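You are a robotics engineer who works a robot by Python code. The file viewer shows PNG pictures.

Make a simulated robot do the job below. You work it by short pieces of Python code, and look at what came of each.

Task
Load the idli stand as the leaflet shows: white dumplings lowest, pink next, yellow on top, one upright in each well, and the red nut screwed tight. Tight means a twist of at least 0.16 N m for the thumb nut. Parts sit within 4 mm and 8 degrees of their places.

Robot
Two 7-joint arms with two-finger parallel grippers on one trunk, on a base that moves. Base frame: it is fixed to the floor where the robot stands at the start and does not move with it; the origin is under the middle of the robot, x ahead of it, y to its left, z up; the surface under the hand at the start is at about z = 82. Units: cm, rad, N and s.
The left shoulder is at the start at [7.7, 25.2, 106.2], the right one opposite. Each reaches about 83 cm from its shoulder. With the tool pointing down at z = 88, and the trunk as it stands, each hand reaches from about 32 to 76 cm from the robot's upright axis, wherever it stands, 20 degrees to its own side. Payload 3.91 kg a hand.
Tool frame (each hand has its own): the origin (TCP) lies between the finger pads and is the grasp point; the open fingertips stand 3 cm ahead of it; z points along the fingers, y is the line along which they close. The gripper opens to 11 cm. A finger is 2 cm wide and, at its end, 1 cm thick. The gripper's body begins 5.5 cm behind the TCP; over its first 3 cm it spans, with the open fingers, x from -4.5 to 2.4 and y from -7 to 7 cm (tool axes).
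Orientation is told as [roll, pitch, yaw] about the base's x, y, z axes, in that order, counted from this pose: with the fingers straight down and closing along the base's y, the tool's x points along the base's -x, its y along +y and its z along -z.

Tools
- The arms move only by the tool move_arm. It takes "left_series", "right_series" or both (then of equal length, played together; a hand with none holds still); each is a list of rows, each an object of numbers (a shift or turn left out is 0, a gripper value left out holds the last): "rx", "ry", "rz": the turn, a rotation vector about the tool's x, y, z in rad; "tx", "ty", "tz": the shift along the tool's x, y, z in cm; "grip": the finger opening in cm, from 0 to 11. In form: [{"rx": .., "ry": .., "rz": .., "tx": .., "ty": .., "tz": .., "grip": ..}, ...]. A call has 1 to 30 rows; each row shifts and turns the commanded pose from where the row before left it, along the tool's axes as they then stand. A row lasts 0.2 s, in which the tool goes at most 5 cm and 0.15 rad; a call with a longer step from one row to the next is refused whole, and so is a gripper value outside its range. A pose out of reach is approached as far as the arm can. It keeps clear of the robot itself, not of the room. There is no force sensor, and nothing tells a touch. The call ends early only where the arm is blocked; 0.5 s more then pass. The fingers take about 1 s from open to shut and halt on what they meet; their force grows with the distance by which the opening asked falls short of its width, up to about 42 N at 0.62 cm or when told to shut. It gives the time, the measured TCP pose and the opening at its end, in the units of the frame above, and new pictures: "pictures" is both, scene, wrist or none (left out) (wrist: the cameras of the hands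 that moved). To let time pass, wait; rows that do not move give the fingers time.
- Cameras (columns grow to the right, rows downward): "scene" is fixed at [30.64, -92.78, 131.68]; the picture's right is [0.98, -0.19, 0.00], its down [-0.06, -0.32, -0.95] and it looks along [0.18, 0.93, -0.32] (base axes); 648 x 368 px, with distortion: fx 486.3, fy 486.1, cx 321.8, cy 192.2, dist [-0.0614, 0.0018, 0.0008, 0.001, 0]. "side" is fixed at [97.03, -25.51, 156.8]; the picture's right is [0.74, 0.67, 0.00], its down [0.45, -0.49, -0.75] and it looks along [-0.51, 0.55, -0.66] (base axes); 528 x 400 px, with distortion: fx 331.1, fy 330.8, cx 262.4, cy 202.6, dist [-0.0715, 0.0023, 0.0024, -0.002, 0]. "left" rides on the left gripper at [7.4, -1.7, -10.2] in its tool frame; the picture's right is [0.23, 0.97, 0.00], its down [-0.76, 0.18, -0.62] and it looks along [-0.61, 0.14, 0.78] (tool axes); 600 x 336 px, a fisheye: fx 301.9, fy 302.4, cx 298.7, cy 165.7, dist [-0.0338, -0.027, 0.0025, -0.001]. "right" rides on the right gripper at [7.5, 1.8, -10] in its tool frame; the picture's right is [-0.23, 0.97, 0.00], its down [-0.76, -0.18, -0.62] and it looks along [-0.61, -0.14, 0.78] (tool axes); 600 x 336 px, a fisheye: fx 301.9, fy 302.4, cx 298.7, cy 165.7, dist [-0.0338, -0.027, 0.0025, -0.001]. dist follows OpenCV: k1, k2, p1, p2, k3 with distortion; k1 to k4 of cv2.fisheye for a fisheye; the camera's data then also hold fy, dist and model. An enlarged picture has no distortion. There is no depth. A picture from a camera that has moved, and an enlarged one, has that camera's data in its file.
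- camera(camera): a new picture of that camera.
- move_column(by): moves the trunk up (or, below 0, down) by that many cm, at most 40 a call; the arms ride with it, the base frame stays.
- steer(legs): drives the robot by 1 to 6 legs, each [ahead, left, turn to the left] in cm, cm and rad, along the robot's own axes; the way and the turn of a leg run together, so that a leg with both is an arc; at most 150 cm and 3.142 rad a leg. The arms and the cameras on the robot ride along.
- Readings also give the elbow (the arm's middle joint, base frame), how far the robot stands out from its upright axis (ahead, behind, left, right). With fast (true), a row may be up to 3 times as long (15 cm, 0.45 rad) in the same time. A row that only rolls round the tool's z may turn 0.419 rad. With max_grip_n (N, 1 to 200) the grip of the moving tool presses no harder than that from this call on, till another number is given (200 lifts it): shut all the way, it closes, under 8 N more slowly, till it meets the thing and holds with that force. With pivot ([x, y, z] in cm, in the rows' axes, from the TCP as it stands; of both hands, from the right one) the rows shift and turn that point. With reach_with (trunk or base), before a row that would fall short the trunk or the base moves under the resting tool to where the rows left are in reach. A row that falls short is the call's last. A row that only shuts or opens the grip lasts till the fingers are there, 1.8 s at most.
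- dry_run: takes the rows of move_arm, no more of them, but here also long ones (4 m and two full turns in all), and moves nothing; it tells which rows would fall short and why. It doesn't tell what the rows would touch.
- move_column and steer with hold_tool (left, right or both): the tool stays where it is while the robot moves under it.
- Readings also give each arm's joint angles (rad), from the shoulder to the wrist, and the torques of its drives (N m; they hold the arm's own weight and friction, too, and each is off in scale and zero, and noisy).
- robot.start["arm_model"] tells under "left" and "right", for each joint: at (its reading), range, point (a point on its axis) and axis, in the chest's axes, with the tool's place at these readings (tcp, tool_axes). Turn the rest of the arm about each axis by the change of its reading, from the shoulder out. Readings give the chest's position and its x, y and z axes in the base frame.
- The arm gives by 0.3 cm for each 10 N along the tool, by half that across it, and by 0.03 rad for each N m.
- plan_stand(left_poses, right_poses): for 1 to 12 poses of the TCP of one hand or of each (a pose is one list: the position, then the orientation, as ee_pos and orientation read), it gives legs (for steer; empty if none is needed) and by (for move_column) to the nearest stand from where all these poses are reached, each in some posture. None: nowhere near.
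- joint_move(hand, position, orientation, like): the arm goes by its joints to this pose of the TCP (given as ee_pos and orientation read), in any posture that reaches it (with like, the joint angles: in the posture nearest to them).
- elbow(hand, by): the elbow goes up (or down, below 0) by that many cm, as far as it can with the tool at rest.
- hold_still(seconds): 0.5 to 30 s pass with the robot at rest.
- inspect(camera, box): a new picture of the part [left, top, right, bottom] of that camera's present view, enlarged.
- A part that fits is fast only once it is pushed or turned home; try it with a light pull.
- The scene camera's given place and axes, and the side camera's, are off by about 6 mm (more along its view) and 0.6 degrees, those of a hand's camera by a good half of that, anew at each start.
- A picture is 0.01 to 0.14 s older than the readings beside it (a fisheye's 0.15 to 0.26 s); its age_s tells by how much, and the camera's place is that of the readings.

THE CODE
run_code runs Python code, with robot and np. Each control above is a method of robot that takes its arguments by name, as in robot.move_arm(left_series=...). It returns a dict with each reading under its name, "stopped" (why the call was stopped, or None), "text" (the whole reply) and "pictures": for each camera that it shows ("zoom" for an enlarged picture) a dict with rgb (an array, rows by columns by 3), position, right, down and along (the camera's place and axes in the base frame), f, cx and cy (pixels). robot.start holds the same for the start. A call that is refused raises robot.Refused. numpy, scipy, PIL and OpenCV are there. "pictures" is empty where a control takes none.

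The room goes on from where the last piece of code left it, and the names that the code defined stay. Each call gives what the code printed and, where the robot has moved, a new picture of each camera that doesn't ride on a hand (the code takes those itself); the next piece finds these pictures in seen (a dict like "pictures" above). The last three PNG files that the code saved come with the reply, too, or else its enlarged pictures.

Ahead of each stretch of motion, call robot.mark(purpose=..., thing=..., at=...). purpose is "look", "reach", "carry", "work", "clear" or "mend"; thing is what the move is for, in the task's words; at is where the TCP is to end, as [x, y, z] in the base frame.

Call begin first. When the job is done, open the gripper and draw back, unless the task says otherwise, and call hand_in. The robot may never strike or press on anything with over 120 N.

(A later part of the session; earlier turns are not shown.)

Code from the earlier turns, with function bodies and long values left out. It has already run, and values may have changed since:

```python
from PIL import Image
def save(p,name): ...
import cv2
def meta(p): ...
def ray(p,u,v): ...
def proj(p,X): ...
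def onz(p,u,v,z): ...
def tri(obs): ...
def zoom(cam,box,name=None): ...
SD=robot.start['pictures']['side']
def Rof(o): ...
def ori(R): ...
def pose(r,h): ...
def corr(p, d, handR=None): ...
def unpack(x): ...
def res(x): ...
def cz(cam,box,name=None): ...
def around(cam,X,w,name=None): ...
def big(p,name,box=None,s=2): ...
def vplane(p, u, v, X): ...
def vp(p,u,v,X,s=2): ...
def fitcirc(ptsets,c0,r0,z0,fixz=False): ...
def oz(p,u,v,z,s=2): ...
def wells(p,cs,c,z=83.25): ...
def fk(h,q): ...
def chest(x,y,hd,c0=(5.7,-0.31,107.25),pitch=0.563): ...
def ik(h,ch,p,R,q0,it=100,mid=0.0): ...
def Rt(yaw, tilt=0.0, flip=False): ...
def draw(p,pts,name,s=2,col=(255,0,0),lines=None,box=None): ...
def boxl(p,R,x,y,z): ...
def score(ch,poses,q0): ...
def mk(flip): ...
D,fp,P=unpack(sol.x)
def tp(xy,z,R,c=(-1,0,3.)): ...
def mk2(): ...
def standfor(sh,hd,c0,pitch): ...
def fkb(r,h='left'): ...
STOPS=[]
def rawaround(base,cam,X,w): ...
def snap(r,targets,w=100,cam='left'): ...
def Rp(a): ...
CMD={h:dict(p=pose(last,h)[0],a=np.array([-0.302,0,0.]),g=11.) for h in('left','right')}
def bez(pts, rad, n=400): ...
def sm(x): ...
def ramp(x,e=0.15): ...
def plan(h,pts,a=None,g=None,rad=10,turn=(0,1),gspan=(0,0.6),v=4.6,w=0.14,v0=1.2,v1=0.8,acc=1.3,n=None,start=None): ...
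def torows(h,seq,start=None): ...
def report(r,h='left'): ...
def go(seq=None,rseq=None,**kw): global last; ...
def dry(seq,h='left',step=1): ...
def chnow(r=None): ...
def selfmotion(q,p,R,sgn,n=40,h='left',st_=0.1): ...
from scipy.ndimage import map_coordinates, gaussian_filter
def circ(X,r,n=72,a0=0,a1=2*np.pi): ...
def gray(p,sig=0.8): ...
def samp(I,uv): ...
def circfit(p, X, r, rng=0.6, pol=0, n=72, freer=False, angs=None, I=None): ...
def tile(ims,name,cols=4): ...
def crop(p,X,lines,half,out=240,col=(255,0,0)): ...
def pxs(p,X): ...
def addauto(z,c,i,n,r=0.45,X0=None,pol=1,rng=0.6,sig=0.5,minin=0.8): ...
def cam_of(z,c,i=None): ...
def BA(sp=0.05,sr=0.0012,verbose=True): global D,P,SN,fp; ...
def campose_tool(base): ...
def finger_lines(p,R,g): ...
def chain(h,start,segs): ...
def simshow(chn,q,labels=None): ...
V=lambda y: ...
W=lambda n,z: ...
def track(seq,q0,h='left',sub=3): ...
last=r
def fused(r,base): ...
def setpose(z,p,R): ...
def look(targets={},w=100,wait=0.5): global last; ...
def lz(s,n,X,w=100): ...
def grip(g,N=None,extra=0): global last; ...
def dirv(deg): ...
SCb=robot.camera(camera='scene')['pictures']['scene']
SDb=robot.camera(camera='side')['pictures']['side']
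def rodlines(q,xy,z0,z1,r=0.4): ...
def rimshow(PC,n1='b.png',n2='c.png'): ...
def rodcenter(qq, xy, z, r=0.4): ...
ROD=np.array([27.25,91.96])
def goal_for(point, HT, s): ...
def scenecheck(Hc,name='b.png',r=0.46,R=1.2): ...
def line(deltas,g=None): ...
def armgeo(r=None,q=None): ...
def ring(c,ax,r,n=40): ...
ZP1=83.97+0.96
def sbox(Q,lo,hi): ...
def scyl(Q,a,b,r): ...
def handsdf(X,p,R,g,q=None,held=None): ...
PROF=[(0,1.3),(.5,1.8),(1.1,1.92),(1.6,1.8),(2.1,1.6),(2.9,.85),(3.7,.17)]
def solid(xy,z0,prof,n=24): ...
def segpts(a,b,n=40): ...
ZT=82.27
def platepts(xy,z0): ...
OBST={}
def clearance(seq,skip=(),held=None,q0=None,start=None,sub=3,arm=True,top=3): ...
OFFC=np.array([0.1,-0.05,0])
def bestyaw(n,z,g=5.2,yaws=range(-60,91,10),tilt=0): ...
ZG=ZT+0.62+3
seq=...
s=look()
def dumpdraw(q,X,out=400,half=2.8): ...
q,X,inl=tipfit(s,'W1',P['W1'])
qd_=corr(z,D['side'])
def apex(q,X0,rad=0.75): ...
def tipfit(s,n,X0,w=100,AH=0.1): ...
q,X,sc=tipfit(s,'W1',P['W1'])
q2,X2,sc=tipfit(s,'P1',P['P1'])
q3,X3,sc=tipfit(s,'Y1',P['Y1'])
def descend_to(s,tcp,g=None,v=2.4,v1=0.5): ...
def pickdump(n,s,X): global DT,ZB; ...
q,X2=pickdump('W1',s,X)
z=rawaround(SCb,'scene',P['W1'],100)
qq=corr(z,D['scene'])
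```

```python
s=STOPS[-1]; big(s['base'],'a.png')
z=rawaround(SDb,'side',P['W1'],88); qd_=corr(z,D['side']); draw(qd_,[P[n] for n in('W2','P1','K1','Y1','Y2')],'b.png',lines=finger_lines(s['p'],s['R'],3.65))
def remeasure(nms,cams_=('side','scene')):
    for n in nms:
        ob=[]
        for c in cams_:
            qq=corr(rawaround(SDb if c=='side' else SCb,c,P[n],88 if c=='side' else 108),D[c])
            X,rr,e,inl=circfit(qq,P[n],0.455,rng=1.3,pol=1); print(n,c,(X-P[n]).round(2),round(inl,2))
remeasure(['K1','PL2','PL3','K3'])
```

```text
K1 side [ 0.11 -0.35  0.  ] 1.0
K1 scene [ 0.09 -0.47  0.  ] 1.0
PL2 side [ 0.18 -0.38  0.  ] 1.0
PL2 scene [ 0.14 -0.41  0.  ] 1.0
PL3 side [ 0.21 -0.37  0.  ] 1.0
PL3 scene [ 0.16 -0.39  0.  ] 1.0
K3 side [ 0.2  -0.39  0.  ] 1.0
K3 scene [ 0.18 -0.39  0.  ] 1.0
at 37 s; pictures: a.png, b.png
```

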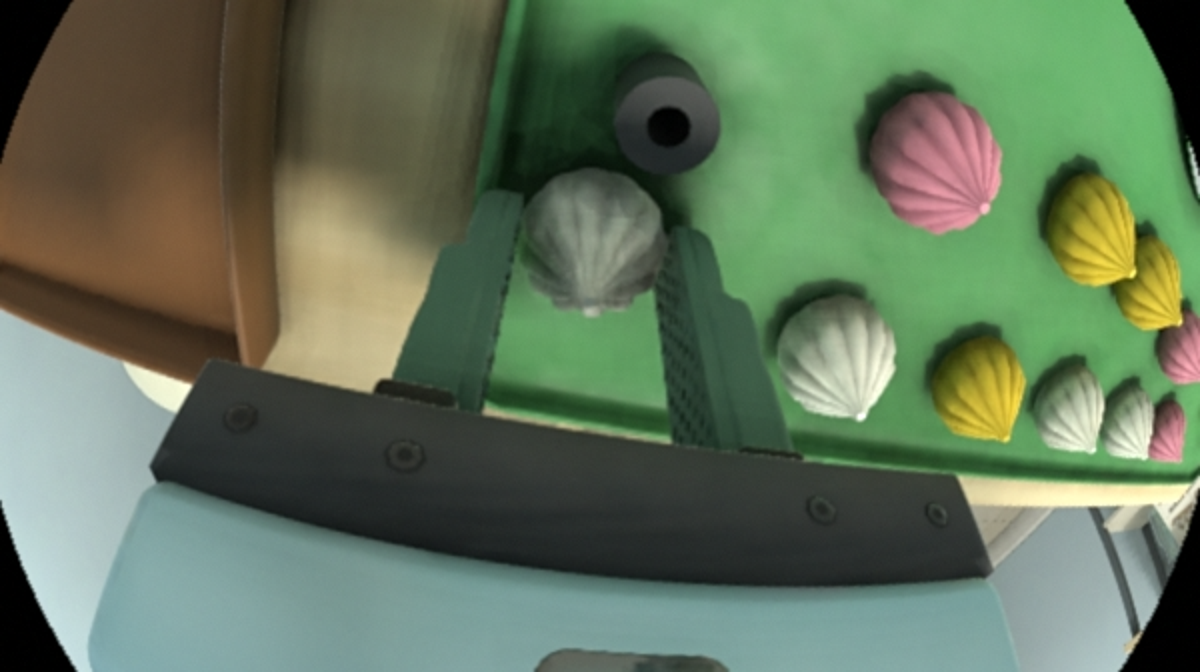

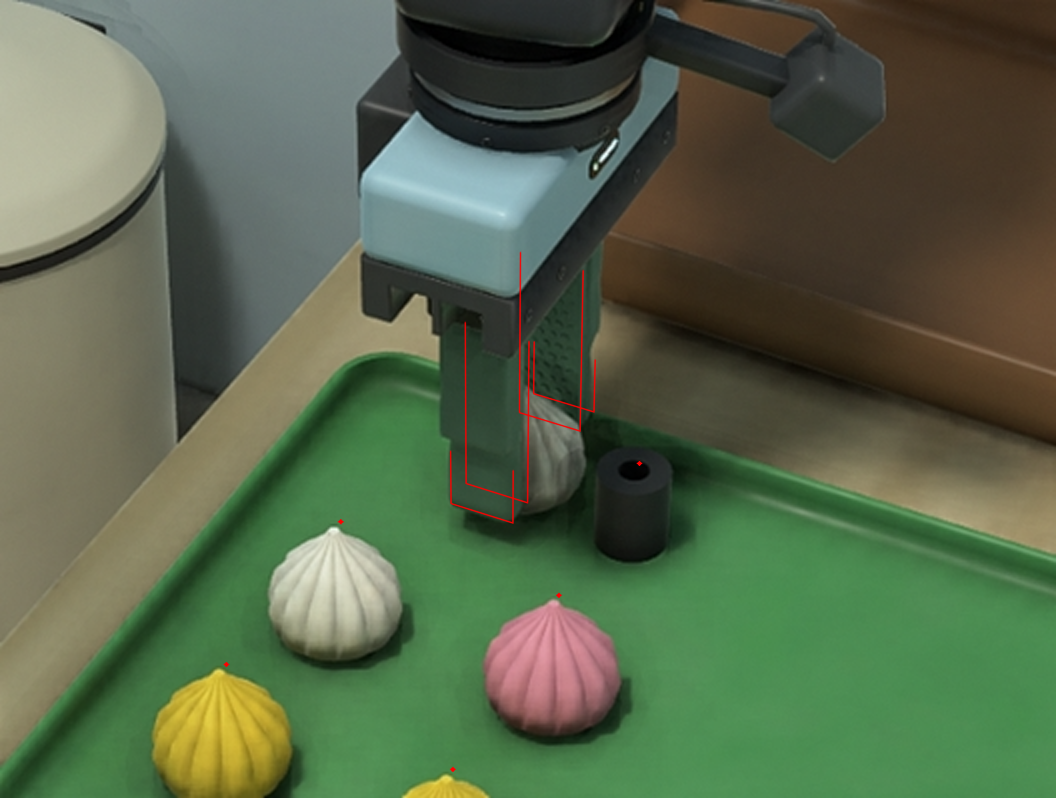

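```python
SH=np.array([0.16,-0.39,0])
for n in list(P):
    if n not in('RT','RB','PL1','W1'):
        P[n]=P[n]+SH
        if n in OBST: OBST[n]=OBST[n]+SH
sdq=corr(SD,D['side']); tc=[onz(sdq,u,v,83.35)+SH for u,v in[(252.3,181.3),(348,209.5),(277.5,368),(152.5,304.5)]]; print(np.array(tc))
cen=np.mean(tc,0); OBST['tray']=np.concatenate([segpts(tc[i]+(cen-tc[i])*k,tc[(i+1)%4]+(cen-tc[(i+1)%4])*k,120) for i in range(4) for k in(0,0.025)])
draw(corr(robot.camera(camera='side')['pictures']['side'],D['side']),None,'b.png',lines=[np.array(tc+tc[:1])])
ROD1=ROD+[-0.08,-0.06]
def wellpos(an,lev): return np.array([*ROD1,ZP1+5.36*lev])+5.4*dirv(an)
robot.mark(purpose='carry',thing='white dumpling',at=[float(x) for x in wellpos(60.5,0)+[0,0,3.5]])
r=go(line([(0,0,.4),(0,0,.7),(0,0,1.2),(0,0,1.5),(0,0,1.2)]))
s=look(); q,X2,sc=tipfit(s,'D',s['p']+s['R']@DT); print(s['R'].T@(X2-s['p']),sc)
z=rawaround(SCb,'scene',X2,100); qq=corr(z,D['scene']); z=rawaround(SDb,'side',X2,88); qd_=corr(z,D['side'])
tile([dumpdraw(q,X2,400,2.5)]+[crop(a,X2-[0,0,1.5],[circ(X2-[0,0,2.58],1.92,30),circ(X2-[0,0,3.68],1.3,30)],4*pxs(a,X2),400) for a in(qq,qd_)],'a.png',3)
```

```text
[[ 31.06   42.967  83.35 ]
 [ 64.972  53.307  83.35 ]
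 [ 80.566  -1.518  83.35 ]
 [ 47.269 -10.743  83.35 ]]
left t 38.6 stopped None pos [38.69 42.5  90.96] err [-0.05 -0.13  0.14] rot err [-0.005 -0.004 -0.001] grip 3.64 
   q [1.185, 1.613, -0.92, 2.416, -1.693, 1.415, 1.405] tau [6.84, 8.43, 5.9, 1.35, 0.07, 0.05, 0.04] elbow [22.69, 68.85, 114.85] chest z 115.22
stop 15 fused [38.75 42.54 90.89] - cmd [ 0.004 -0.097  0.075] [-5.7 -3.2 -0.7] grip 3.64
[-0.232 -0.059  0.465] 0.2791455845767465
at 39 s; pictures: scene, side, b.png, a.png
```

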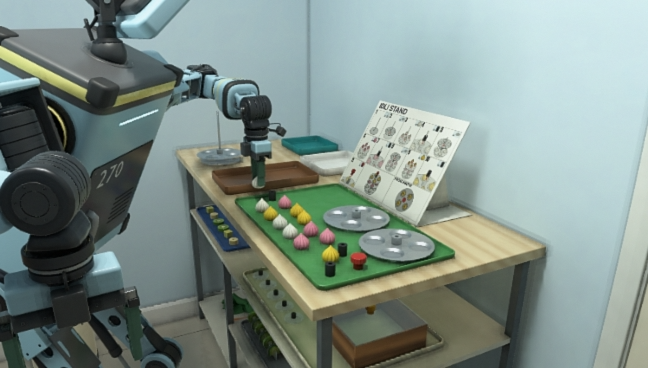

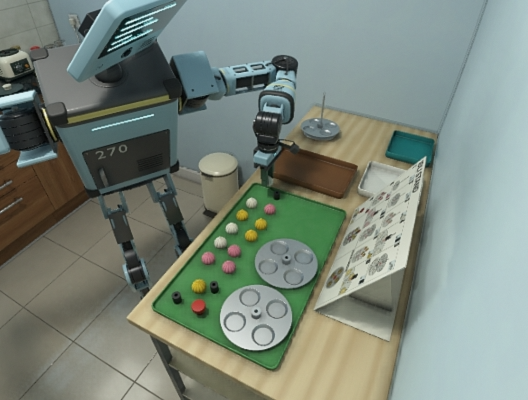

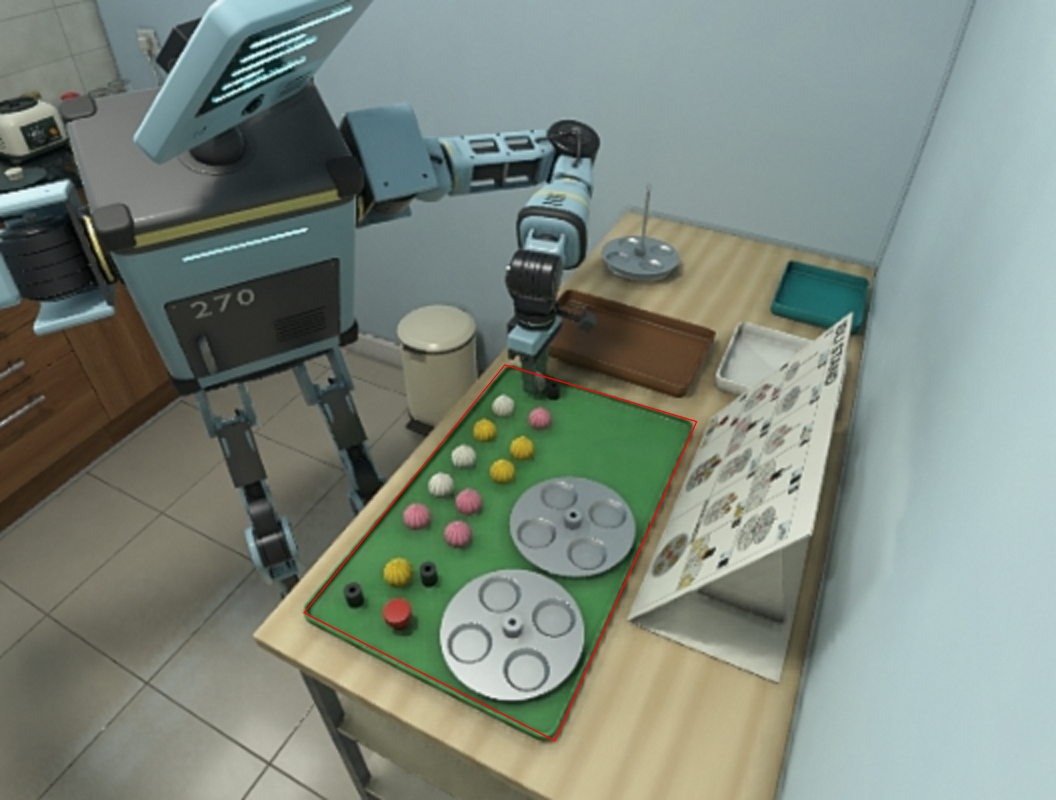

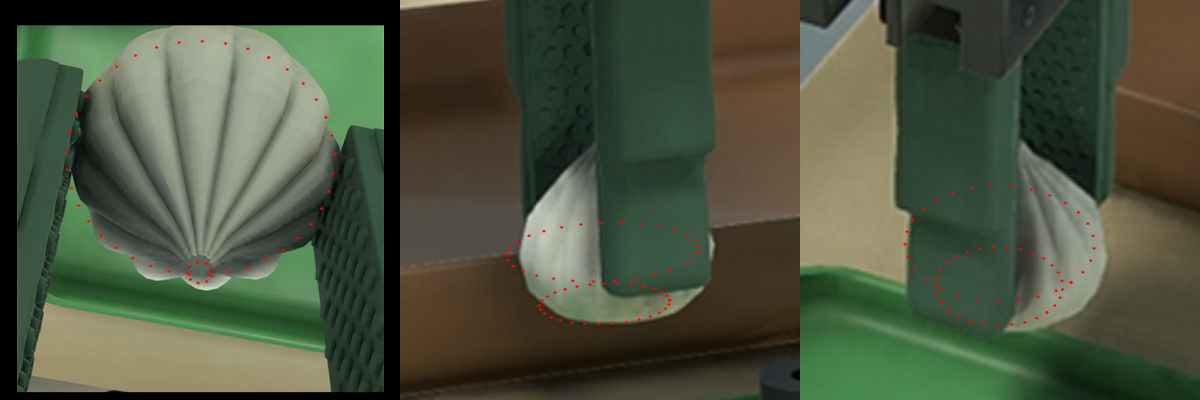

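```python
HELD=((0,0,0.4),(0,0,4.1),1.9,1.85)
def rel(an,r,z): return np.array([*ROD1,z])+r*dirv(an)
def carry_plan(an,lev,yaw,via,ZB,hover=2.0,zt=None,lift=12):
    wp=wellpos(an,lev); fin=wp+[0,0,-0.6+ZB+hover]-OFFC; p0=CMD['left']['p']; zt=zt or max(98.5,fin[2]+4)
    pts=[np.array([p0[0],p0[1],min(zt,p0[2]+lift)])]+[np.array([v[0],v[1],zt]) for v in via]+[np.array([fin[0],fin[1],zt]),fin]
    return plan('left',pts,a=V(yaw),rad=[(12,12)]+[10]*len(via)+[(4,3.5)],turn=(0.08,0.7),v0=0.8,v1=0.6)
for yaw in(20.5,):
    seq=carry_plan(60.5,0,yaw,[rel(-20,11,0)],ZB); simshow([seq],last['left_joint angles']); clearance(seq,held=HELD,top=7)
    fin=[dict(p=seq[-1]['p']-[0,0,2],a=seq[-1]['a'],g=5.0)]; clearance(seq+fin,top=6,skip=['L1'])
dry(seq)
save(s['base'],'a.png')
```

```text
0 18 q [ 1.66  1.87 -1.8   0.69 -1.04  1.3  -0.6 ] el [ 15.  71. 116.] lowest [ 23.  69. 115.] margin 0.09 J4 err 0.00
   clear: box-rod 1.12 @15, body-rod 1.25 @15, held-L1 1.38 @17, wrist-rod 1.41 @17, tip-L1 2.02 @17, mount-rod 2.35 @15, held-K1 2.51 @0
   clear: box-rod 1.12 @15, body-rod 1.25 @15, wrist-rod 1.41 @17, mount-rod 2.35 @18, finger-rod 2.65 @18, tip-rod 2.65 @18
18 every row is in reach
at 39 s; pictures: scene, side, a.png
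```

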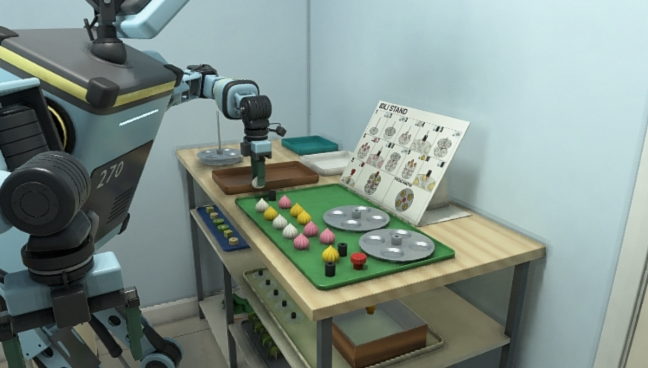

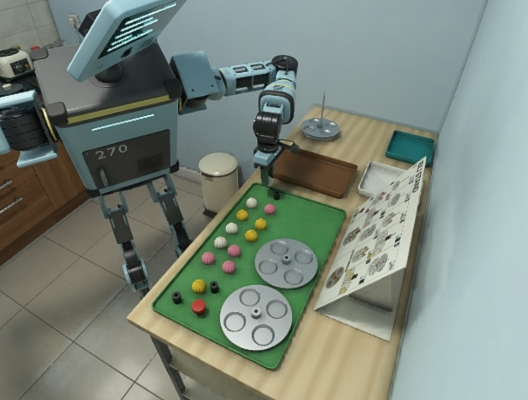

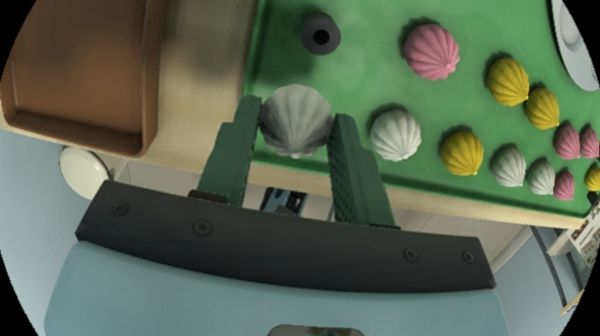

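```python
def lagged(seq,tau=0.17,start=None,extra=4):
    c=dict(start or CMD['left']); p=c['p'].copy(); a=c['a'].copy(); out=[]; prev=c
    for s_ in seq+[seq[-1]]*extra:
        for t in(.25,.5,.75,1):
            k=1-np.exp(-0.05/tau); p=p+k*(prev['p']*(1-t)+t*s_['p']-p); a=a+k*(prev['a']*(1-t)+t*s_['a']-a)
        out.append(dict(p=p.copy(),a=a.copy(),g=s_['g'])); prev=s_
    return out
def check(seq,held=None,skip=(),top=4,dryrun=True):
    simshow([seq],last['left_joint angles']); m=min(clearance(seq,held=held,skip=skip,top=top),clearance(lagged(seq),held=held,skip=skip,top=top))
    if dryrun:
        rows=torows('left',seq if len(seq)<=30 else seq[1::2]+([seq[-1]] if len(seq)%2 else [])); t=robot.dry_run(left_series=rows)['text']; print('  ',t)
        if 'every row' not in t: return -1
    return m
def carry_plan(an,lev,yaw,via,ZB,hover=1.8,zt=None,lift=12,out=2.0,turn=(0.08,0.7)):
    wp=wellpos(an,lev); fin=wp+[0,0,-0.6+ZB+hover]-OFFC+0.3*dirv(an); p0=CMD['left']['p']; zt=zt or max(99,fin[2]+4); ov=fin+out*dirv(an)
    pts=[np.array([p0[0],p0[1],min(zt,p0[2]+lift)])]+[np.array([v[0],v[1],zt]) for v in via]+[np.array([ov[0],ov[1],zt]),fin]
    return plan('left',pts,a=V(yaw),rad=[(12,12)]+[10]*len(via)+[(4,4)],turn=turn,v0=0.8,v1=0.5,acc=0.9)
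seq=carry_plan(60.5,0,20.5,[rel(-15,12,0)],ZB); m=check(seq,HELD)
def wellfit(s,an,lev,w=150):
    X0=wellpos(an,lev); qq=lz(s,'well',X0,w); X,rr,e,inl=circfit(qq,X0,2.735,rng=.4,n=144); X2,rr2,e2,inl2=circfit(qq,X-[0,0,.6],2.143,rng=0,n=144)
    print('well',(X-X0).round(2),round(inl,2),'bottom',(X2-X0).round(2),round(inl2,2)); return qq,X
if m>1.0:
    r=go(seq); s=look(); qq,Xw=wellfit(s,60.5,0)
    q,X2,sc=tipfit(s,'D',s['p']+s['R']@DT); print(s['R'].T@(X2-s['p']),sc)
    draw(qq,np.concatenate([circ(Xw,2.735,40),circ(Xw-[0,0,.6],2.143,30)]),'a.png',s=1)
    z=rawaround(SCb,'scene',np.array([*ROD,94]),130); big(z,'b.png'); z=rawaround(SDb,'side',np.array([*ROD,94]),88); big(z,'c.png')
```

```text
0 20 q [ 1.65  1.84 -1.82  0.65 -1.01  1.3  -0.62] el [ 15.  71. 116.] lowest [ 23.  69. 115.] margin 0.09 J4 err 0.00
   clear: held-L1 1.18 @19, box-rod 1.39 @19, body-rod 1.48 @19, wrist-rod 1.71 @19
   clear: held-L1 1.19 @23, box-rod 1.40 @23, body-rod 1.48 @23, wrist-rod 1.71 @23
   every row is in reach
left t 43.5 stopped None pos [30.01 96.84 90.2 ] err [ 0.13 -0.07 -0.01] rot err [-0.004  0.003  0.004] grip 3.64 
   q [1.607, 1.836, -1.796, 0.646, -0.979, 1.302, -0.627] tau [-2.32, 9.27, 3.73, -3.7, -0.09, -0.12, 0.03] elbow [15.72, 70.41, 116.05] chest z 114.92
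stop 16 fused [30.03 96.83 90.25] - cmd [ 0.155 -0.079  0.034] [-3.2  2.9  1.4] grip 3.64
well [-0.13 -0.15  0.  ] 0.35 bottom [-0.12 -0.13 -0.6 ] 0.47
[-0.045 -0.099  0.464] 0.5013145198073944
at 44 s; pictures: scene, side, a.png, b.png, c.png
```

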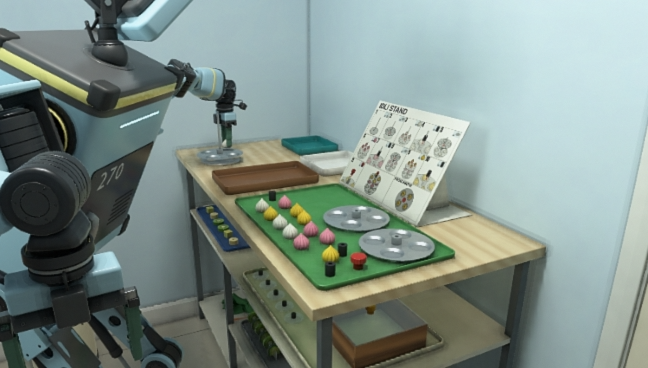

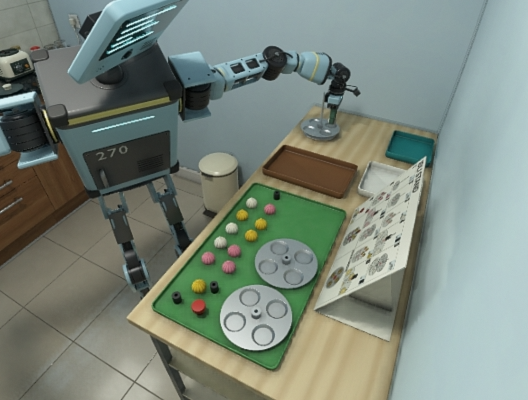

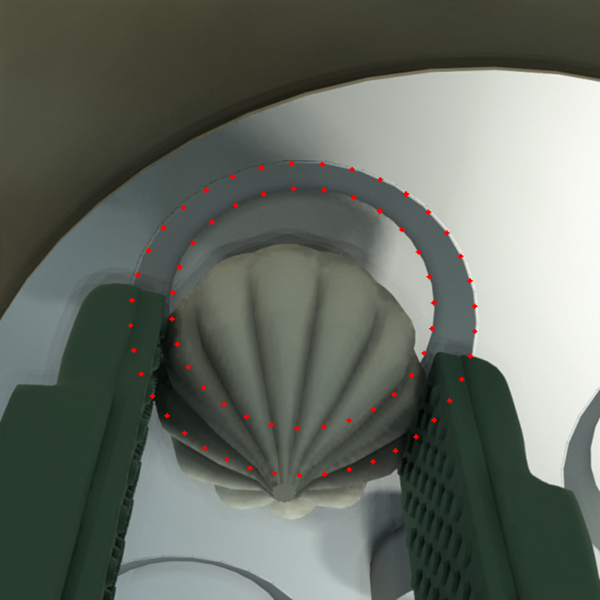

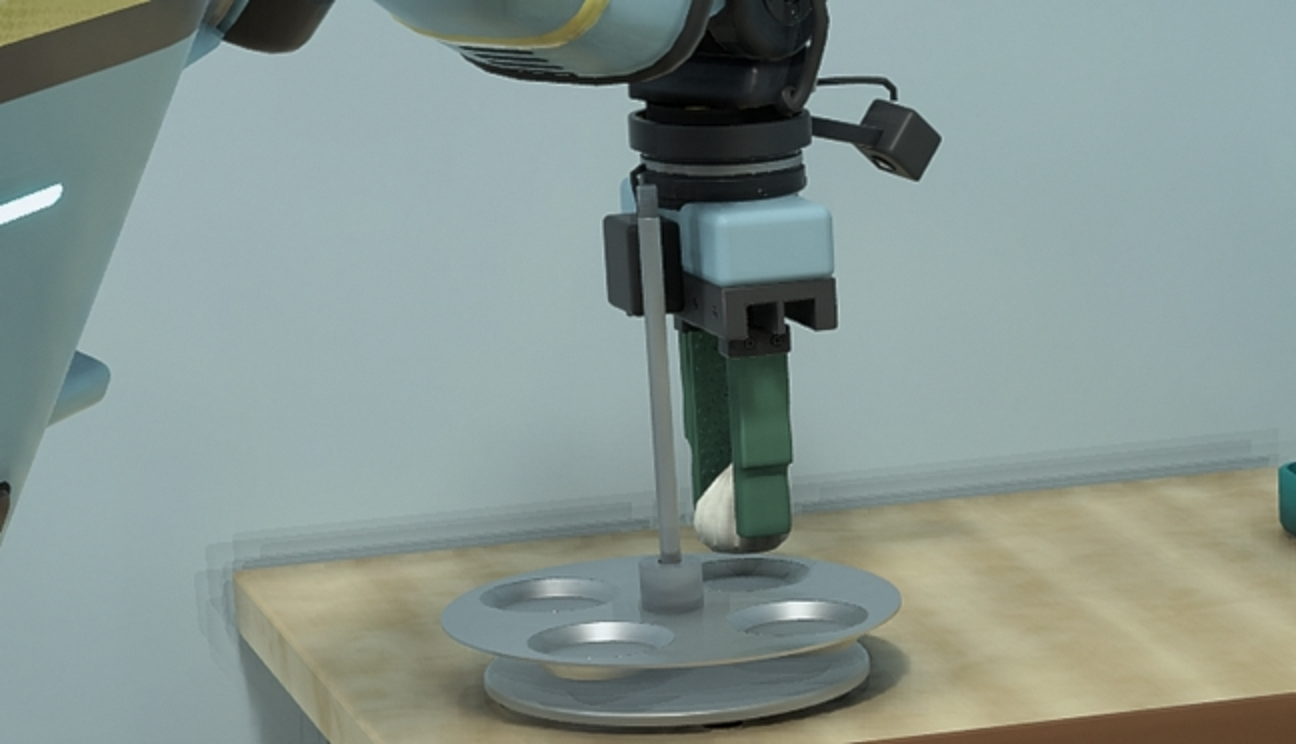

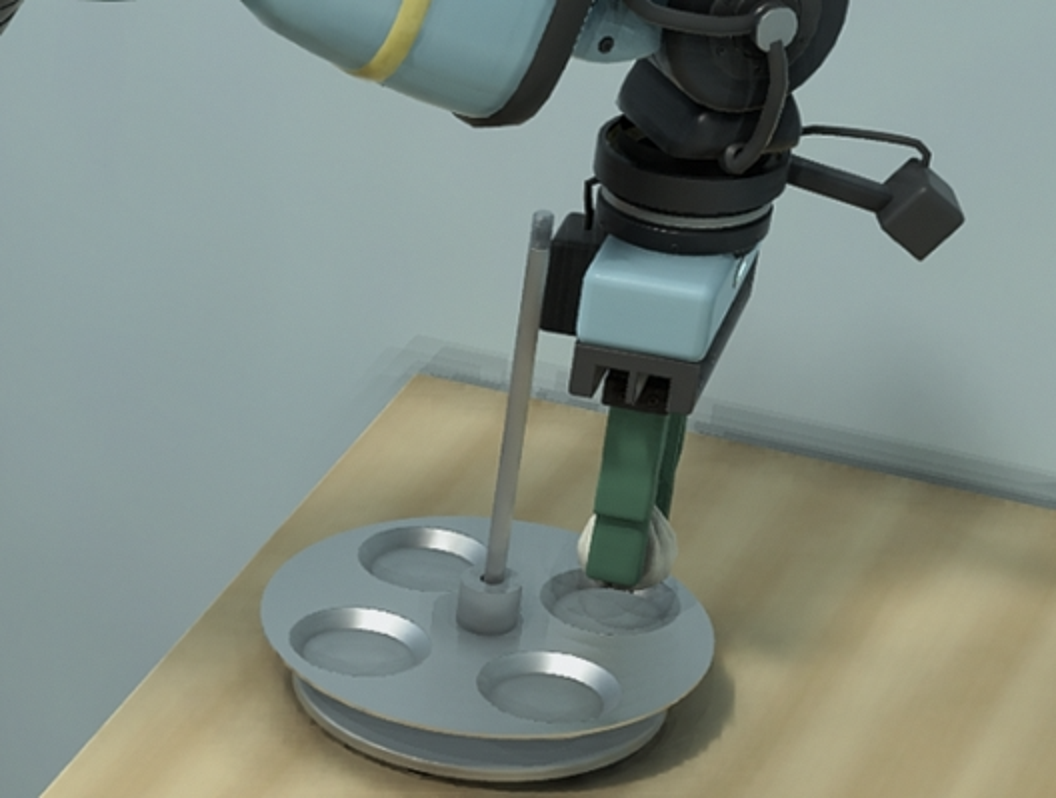

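```python
Xt=onz(qq,286,492,(s['p']+s['R']@DT)[2]); print('tip by eye',s['R'].T@(Xt-s['p']))
def setdown(s,Xw,body,ZB,drop=0.05,gopen=4.7):
    R=s['R']; off=R@np.array([body[0],body[1],3.]); tcp=np.array([Xw[0]-off[0],Xw[1]-off[1],Xw[2]-0.6+ZB+drop])
    tg=tcp-(s['p']-s['cmd']['p']); d=tg-CMD['left']['p']
    go(line([d*[.6,.6,.3],d*[.4,.4,.35],d*[0,0,.23],d*[0,0,.12],(0,0,0)]))
    robot.mark(purpose='clear',thing='dumpling',at=[float(x) for x in tcp]); grip(gopen)
def verify(an,lev,name='a.png'):
    s=look(); qq,Xw=wellfit(s,an,lev); q,Xd,sc=tipfit(s,'D',Xw+[0,0,3.08]); print('dumpling - well',(Xd-Xw).round(2),round(sc,2))
    z=rawaround(SCb,'scene',Xw,100); a=corr(z,D['scene']); z=rawaround(SDb,'side',Xw,88); b=corr(z,D['side'])
    tile([crop(qq,Xw+[0,0,1],[circ(Xw,2.735,40),circ(Xd,.16,10),circ(Xw+[0,0,.5],1.92,40)],3.3*pxs(qq,Xw),500)]+[crop(c,Xw+[0,0,1],[],5*pxs(c,Xw),500) for c in(a,b)],name,3); return s
setdown(s,Xw,(0.03,-0.06),ZB)
s=verify(60.5,0)
```

```text
tip by eye [-0.087 -0.064  0.465]
left t 45.0 stopped None pos [29.73 96.51 88.49] err [0.18 0.04 0.06] rot err [-0.004  0.003  0.002] grip 3.64 
   q [1.712, 1.848, -1.894, 0.691, -1.011, 1.262, -0.602] tau [-2.5, 6.49, 3.69, -3.03, 0.0, 0.01, 0.01] elbow [15.07, 70.86, 115.32] chest z 115.14
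left t 45.6 stopped None pos [29.75 96.5  88.52] err [0.2  0.03 0.09] rot err [-0.004  0.003  0.002] grip 4.73 
   q [1.71, 1.848, -1.892, 0.691, -1.012, 1.262, -0.6] tau [-1.92, 6.61, 3.7, -3.45, 0.0, -0.08, 0.01] elbow [15.07, 70.86, 115.32] chest z 115.14
stop 17 fused [29.76 96.44 88.46] - cmd [ 0.213 -0.037  0.034] [-3.1  2.7  0.7] grip 4.73
well [-0.1 -0.1  0. ] 0.47 bottom [-0.1  -0.07 -0.6 ] 0.47
dumpling - well [-0.11 -0.1   3.08] 0.47
at 46 s; pictures: scene, side, a.png
```

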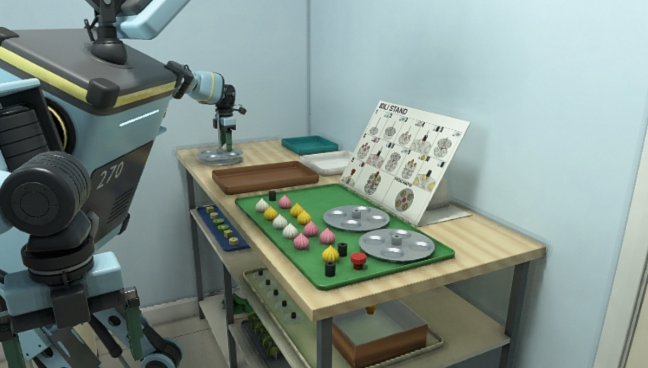

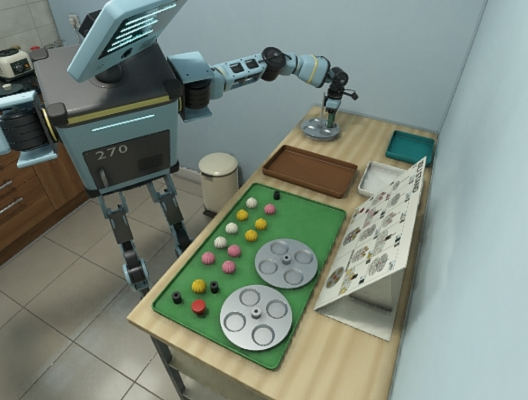

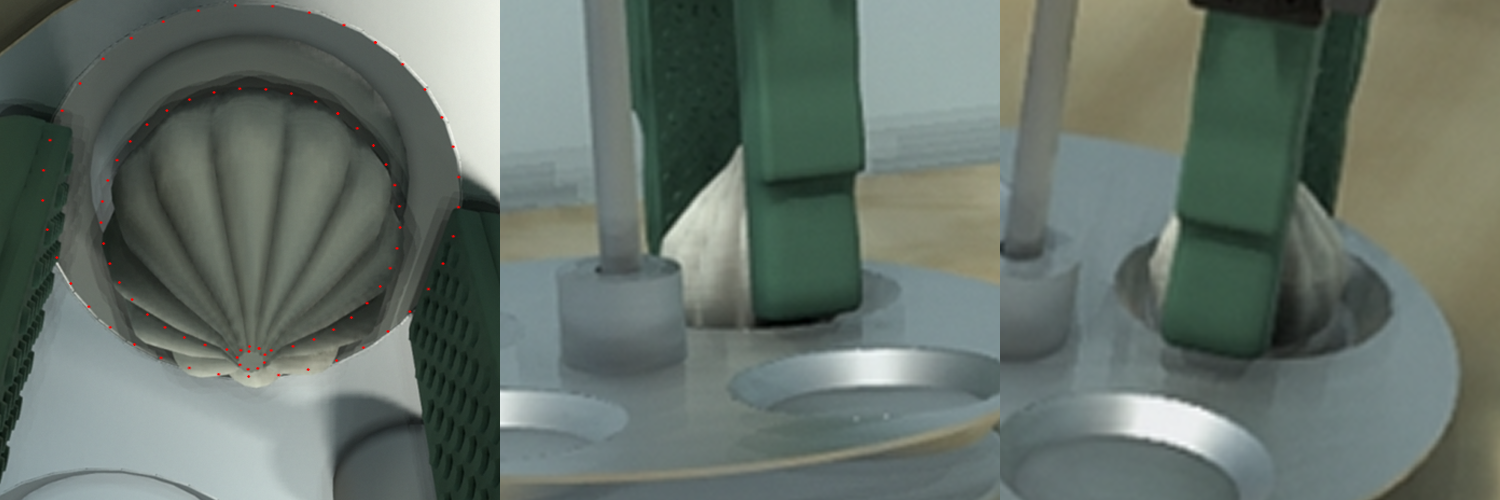

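```python
def addplaced(an,lev): w=wellpos(an,lev); OBST['d%d_%d'%(lev,an)]=solid(w,w[2]-.6,PROF)
addplaced(60.5,0)
def return_plan(an,via,tgt,a,g=5.2,zt=None,zv=98,out=2.0,turn=(0.3,0.92),down=7):
    p0=CMD['left']['p']; zt=zt or max(99,p0[2]+6); ov=p0+out*dirv(an); tgt=np.array(tgt)-OFFC
    pts=[p0+[0,0,3]+0.2*dirv(an),np.array([ov[0],ov[1],zt])]+[np.array([v[0],v[1],zt]) for v in via]+[np.array([tgt[0],tgt[1],min(zv,tgt[2]+down)]),tgt]
    return plan('left',pts,a=a,g=g,rad=[1.5,(4,4)]+[10]*len(via)+[(14,down)],turn=turn,gspan=(.4,.8),v0=0.7,v1=0.7,acc=1.0)
print(bestyaw('W2',ZG))
seq=return_plan(60.5,[rel(-15,12,0)],W('W2',ZG+4.0),V(-10)); m=check(seq)
def predump(n,seq,thing):
    robot.mark(purpose='reach',thing=thing,at=[float(x) for x in W(n,ZG)]); go(seq); s=look()
    q,X,sc=tipfit(s,n,P[n]); print(n,(X-P[n]).round(2),round(sc,2)); return s,q,X,sc
if m>0.3:
    s,q,X,sc=predump('W2',seq,'white dumpling'); tile([dumpdraw(q,X,400),cv2.resize(s['base']['rgb'],(714,400))[:,157:557]],'a.png',2)
```

```text
[(-60, 1.1), (-50, 1.1), (-40, 1.2), (-30, 1.5), (-20, 1.5), (-10, 1.2), (0, 1.0), (10, 1.1), (20, 1.1), (30, 1.0), (40, 1.1), (50, 1.4), (60, 1.6), (70, 1.3), (80, 1.1), (90, 1.1)]
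0 22 q [ 1.28  1.26 -0.96  2.41 -1.79  1.65  1.2 ] el [ 30.  64. 107.] lowest [ 30.  64. 107.] margin 0.08 J4 err 0.00
   clear: tip-d0_60 0.46 @0, body-rod 1.04 @0, box-rod 1.12 @0, wrist-rod 1.19 @0
   clear: tip-d0_60 0.39 @0, body-rod 1.03 @0, box-rod 1.11 @0, wrist-rod 1.18 @0
   every row is in reach
left t 50.9 stopped None pos [38.82 34.43 89.84] err [-0.16 -0.11 -0.05] rot err [-0.005  0.003 -0.004] grip 5.14 
   q [1.276, 1.267, -0.939, 2.417, -1.78, 1.656, 1.197] tau [9.16, 6.31, 5.82, 2.13, 0.02, -0.15, 0.0] elbow [30.09, 64.21, 106.98] chest z 114.88
stop 18 fused [38.95 34.4  89.89] - cmd [-0.026 -0.133  0.004] [-5.3  2.7 -3.1] grip 5.14
W2 [-0.06 -0.11  0.  ] 0.41
at 51 s; pictures: scene, side, a.png
```

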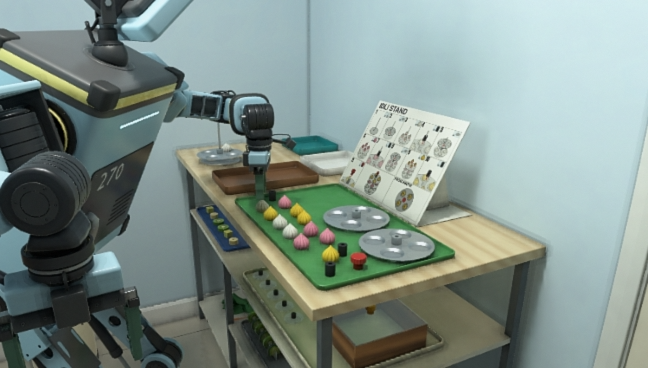

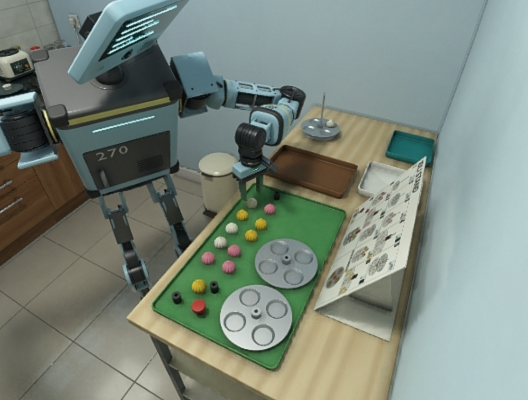

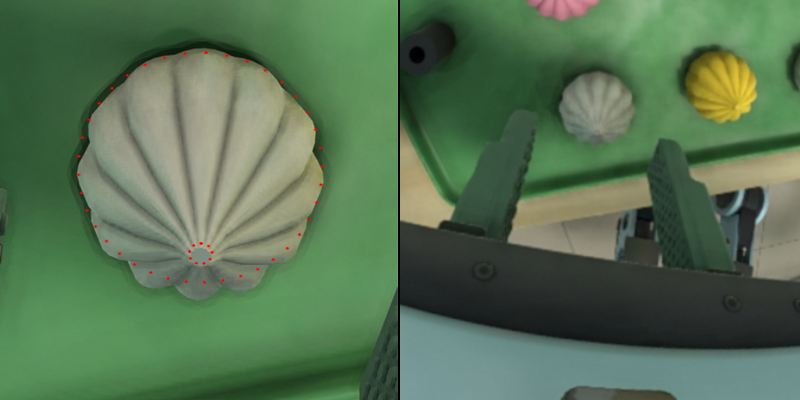

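```python
ZG=ZT+0.8+3
def pickdump(n,s,X):
    global DT,ZB
    o=s['R']@np.array([0,-0.06,3.]); descend_to(s,[X[0]-o[0],X[1]-o[1],ZG])
    ez=pose(last,'left')[0][2]-CMD['left']['p'][2]-(s['p']-s['cmd']['p'])[2]
    if ez>0.25: raise RuntimeError('stopped high %.2f'%ez)
    grip(0,8)
    s2=look(wait=0); q,X2,sc=tipfit(s2,'D',X); DT=s2['R'].T@(X2-s2['p']); ZB=s2['p'][2]-ZT
    print('tip in tool',DT.round(2),'moved',(X2-X).round(2),'score',round(sc,2),'TCP above base',round(ZB,2)); OBST.pop(n,None)
    if not 3.4<last['left_grip_width']<3.95: raise RuntimeError('grip')
    return q,X2
def hover(an,lev,yaw,via,thing,mmin=0.9,**kw):
    global HELD
    HELD=((0,0,ZB-3.7),(0,0,ZB),1.9,1.85)
    seq=carry_plan(an,lev,yaw,via,ZB,**kw); m=check(seq,HELD,skip=['tray'])
    if m<mmin: raise RuntimeError('clearance')
    robot.mark(purpose='carry',thing=thing,at=[float(x) for x in wellpos(an,lev)+[0,0,ZB-.6]])
    go(seq); s=look(); qq,Xw=wellfit(s,an,lev); q,X2,sc=tipfit(s,'D',s['p']+s['R']@DT); T2=s['R'].T@(X2-s['p']); print('tip in tool',T2.round(2),round(sc,2))
    return s,qq,Xw,X2,T2
q0,X0=pickdump('W2',s,X)
s,qq,Xw,X2,T2=hover(150.5,0,5,[rel(-130,11,0)],'white dumpling')
def hovershow(s,qq,Xw,X2,extra=[]):
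    z=rawaround(SDb,'side',np.array([*ROD,94]),88)
    tile(extra+[crop(qq,Xw+[0,0,1.5],[circ(Xw,2.735,40),circ(Xw-[0,0,.6],2.143,30),circ(X2,.16,10)],3.8*pxs(qq,Xw),400),z['rgb'][:,64:464]],'a.png',3)
hovershow(s,qq,Xw,X2,[dumpdraw(q0,X0,400)])
```

```text
left t 52.3 stopped None pos [39.1  34.44 86.06] err [ 0.06 -0.03 -0.01] rot err [-0.005  0.003 -0.004] grip 5.14 
   q [1.197, 1.25, -0.988, 2.381, -1.892, 1.587, 1.18] tau [8.85, 7.14, 5.73, 3.08, -0.07, -0.12, -0.03] elbow [29.83, 63.82, 105.56] chest z 114.88
left t 54.1 stopped None pos [39.08 34.46 86.07] err [ 0.04 -0.01  0.  ] rot err [-0.005  0.003 -0.004] grip 3.71 
   q [1.197, 1.251, -0.988, 2.382, -1.894, 1.585, 1.18] tau [9.2, 6.48, 5.96, 2.84, 0.02, -0.05, -0.02] elbow [29.61, 63.94, 105.61] chest z 114.88
stop 19 fused [39.06 34.4  86.12] - cmd [ 0.02  -0.069  0.056] [-4.1  2.5 -3.2] grip 3.71
tip in tool [-0.03 -0.05  0.23] moved [0.02 0.08 0.  ] score 0.42 TCP above base 3.85
0 22 q [ 1.86  2.16 -1.79  1.04 -1.29  1.31 -0.78] el [  5.  70. 116.] lowest [ 30.  64. 106.] margin 0.01 J4 err 0.63
   clear: held-L1 1.20 @21, tip-Y1 1.67 @0, wrist-rod 1.85 @21, body-rod 1.99 @21
   clear: held-L1 1.21 @25, tip-Y1 1.66 @0, wrist-rod 1.85 @25, finger-Y1 1.92 @0
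   left hand would fall short: row 6 (row 6: joint 4 at its end (1 is at the shoulder); short by 3.5 cm and 0.017 rad; another posture of the arm reaches the last pose; with reach_with the robot looks for a place from which the rows are in reach)
Traceback (most recent call last):
  File "code57", line 22, in <module>
    s,qq,Xw,X2,T2=hover(150.5,0,5,[rel(-130,11,0)],'white dumpling')
                  ~~~~~^^^^^^^^^^^^^^^^^^^^^^^^^^^^^^^^^^^^^^^^^^^^^
  File "code57", line 17, in hover
    if m<mmin: raise RuntimeError('clearance')
               ^^^^^^^^^^^^^^^^^^^^^^^^^^^^^^^
RuntimeError: clearance
at 54 s; pictures: scene, side, 221_zoom.png
```

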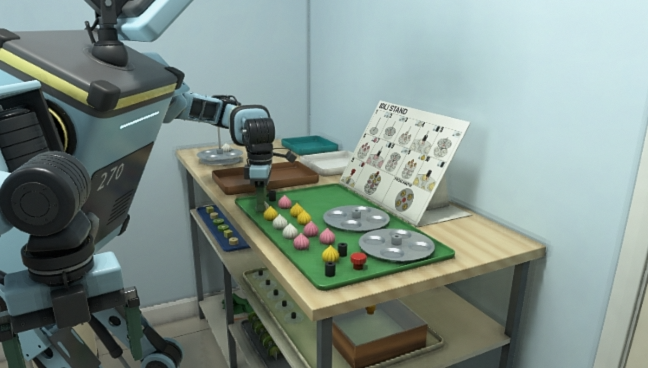

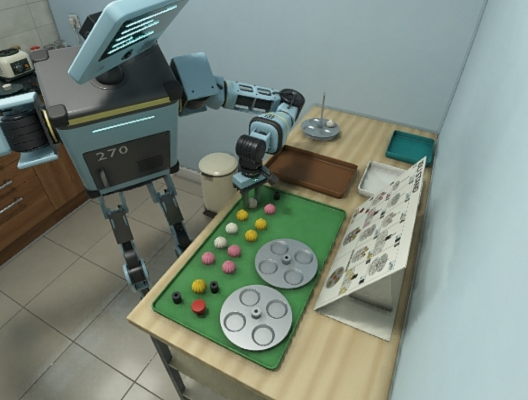

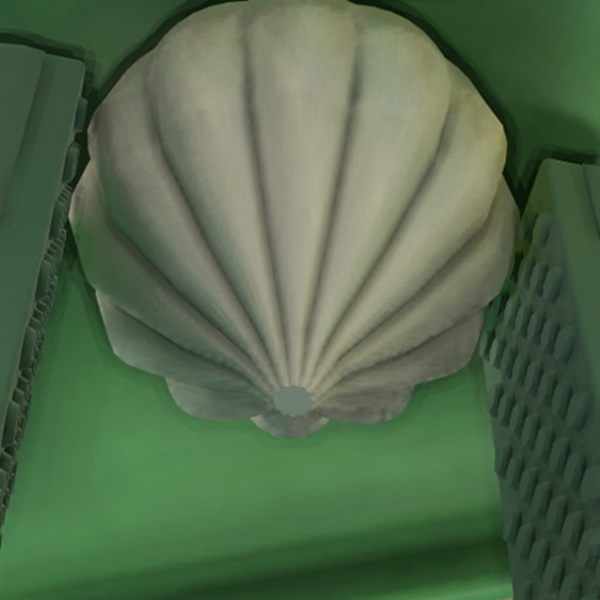

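```python
def hovershow(s,qq,Xw,X2,extra=[]):
    z=rawaround(SDb,'side',np.array([*ROD,94]),88)
    tile(extra+[crop(qq,Xw+[0,0,1.5],[circ(Xw,2.735,40),circ(Xw-[0,0,.6],2.143,30),circ(X2,.16,10)],3.8*pxs(qq,Xw),400),z['rgb'][:,64:464]],'a.png',3)
s,qq,Xw,X2,T2=hover(150.5,0,5,[(40,56),rel(-135,11,0)],'white dumpling')
hovershow(s,qq,Xw,X2)
```

```text
0 23 q [ 1.82  2.15 -1.8   1.04 -1.25  1.29 -0.79] el [  5.  70. 117.] lowest [ 30.  64. 106.] margin 0.06 J2 err 0.00
   clear: held-L1 1.20 @22, tip-Y1 1.66 @0, wrist-rod 1.85 @22, body-rod 1.99 @22
   clear: held-L1 1.21 @26, tip-Y1 1.66 @0, wrist-rod 1.85 @26, finger-Y1 1.92 @0
   every row is in reach
left t 59.2 stopped None pos [22.36 94.71 90.  ] err [ 0.25 -0.05  0.02] rot err [-0.002 -0.     0.   ] grip 3.7 
   q [1.798, 2.145, -1.808, 1.042, -1.229, 1.271, -0.782] tau [-6.11, 4.6, 5.59, -2.51, 0.04, -0.11, -0.03] elbow [5.33, 70.56, 117.04] chest z 115.16
stop 20 fused [22.32 94.65 89.99] - cmd [ 0.215 -0.105  0.003] [-2.7 -0.9 -1.8] grip 3.7
well [-0.08 -0.08  0.  ] 0.52 bottom [-0.08 -0.07 -0.6 ] 0.47
tip in tool [-0.   -0.06  0.23] 0.45
at 60 s; pictures: scene, side, a.png
```

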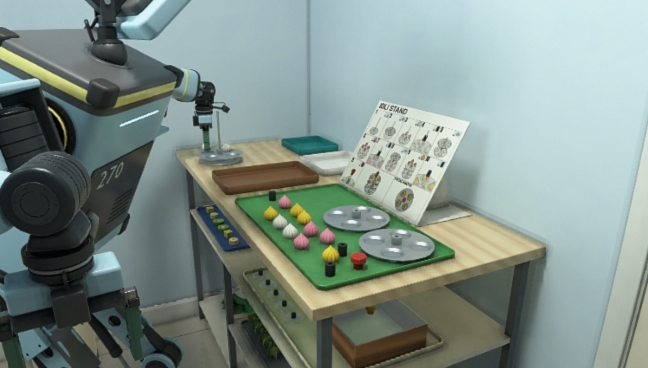

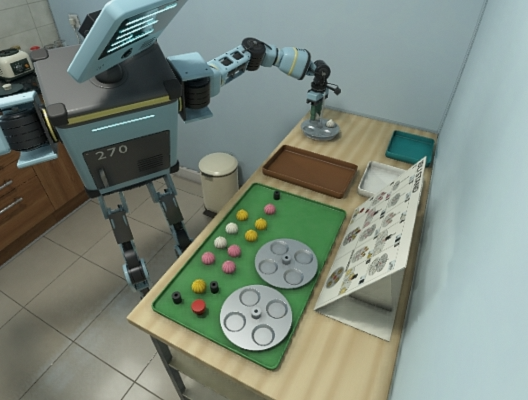

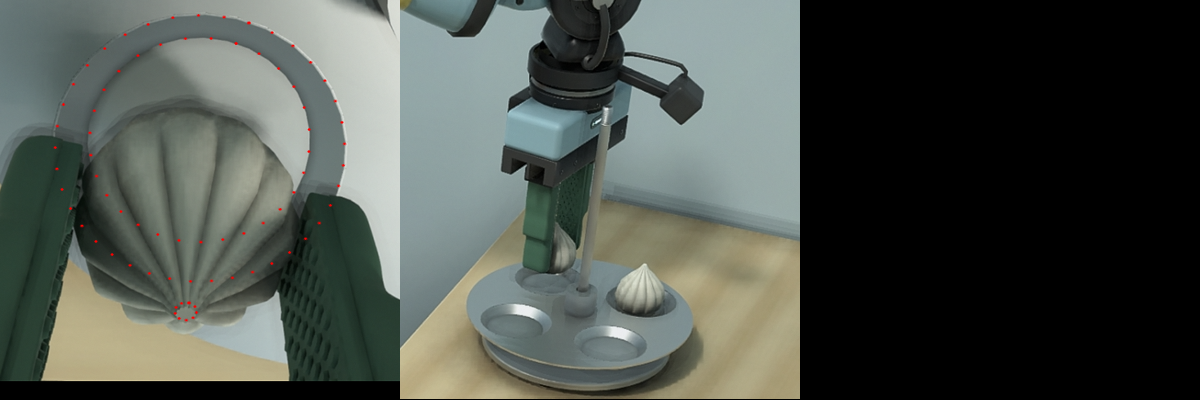

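```python
def setdown(s,Xw,body,ZB,thing,drop=0.03,gopen=4.8):
    R=s['R']; off=R@np.array([body[0],body[1],3.]); tcp=np.array([Xw[0]-off[0],Xw[1]-off[1],Xw[2]-0.6+ZB+drop])
    tg=tcp-(s['p']-s['cmd']['p']); d=tg-CMD['left']['p']
    go(line([d*[.6,.6,.3],d*[.4,.4,.35],d*[0,0,.23],d*[0,0,.12]]))
    robot.mark(purpose='clear',thing=thing,at=[float(x) for x in tcp]); grip(gopen)
setdown(s,Xw,T2,ZB,'white dumpling'); s=verify(150.5,0); addplaced(150.5,0)
print(bestyaw('W3',ZG))
```

```text
left t 60.8 stopped None pos [22.37 94.45 88.27] err [ 0.19 -0.08  0.06] rot err [-0.002 -0.001  0.   ] grip 3.7 
   q [1.843, 2.136, -1.859, 1.037, -1.239, 1.246, -0.782] tau [-6.35, 3.98, 5.68, -1.92, 0.08, 0.0, -0.08] elbow [5.33, 70.52, 116.14] chest z 115.07
left t 61.4 stopped None pos [22.37 94.46 88.27] err [ 0.19 -0.07  0.06] rot err [-0.004 -0.001  0.   ] grip 4.81 
   q [1.843, 2.136, -1.859, 1.037, -1.239, 1.246, -0.782] tau [-6.2, 3.75, 5.58, -1.8, 0.02, -0.06, 0.01] elbow [5.33, 70.52, 116.14] chest z 115.07
stop 21 fused [22.38 94.47 88.28] - cmd [ 0.192 -0.069  0.069] [-2.9 -1.9 -1.9] grip 4.81
well [-0.1  -0.15  0.  ] 0.44 bottom [-0.1  -0.15 -0.6 ] 0.46
dumpling - well [-0.07  0.06  3.08] 0.4
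[(-60, 0.9), (-50, 0.9), (-40, 1.0), (-30, 1.3), (-20, 1.4), (-10, 1.0), (0, 0.9), (10, 1.0), (20, 1.0), (30, 0.9), (40, 1.0), (50, 1.3), (60, 1.4), (70, 1.1), (80, 0.9), (90, 0.8)]
at 62 s; pictures: scene, side, a.png
```

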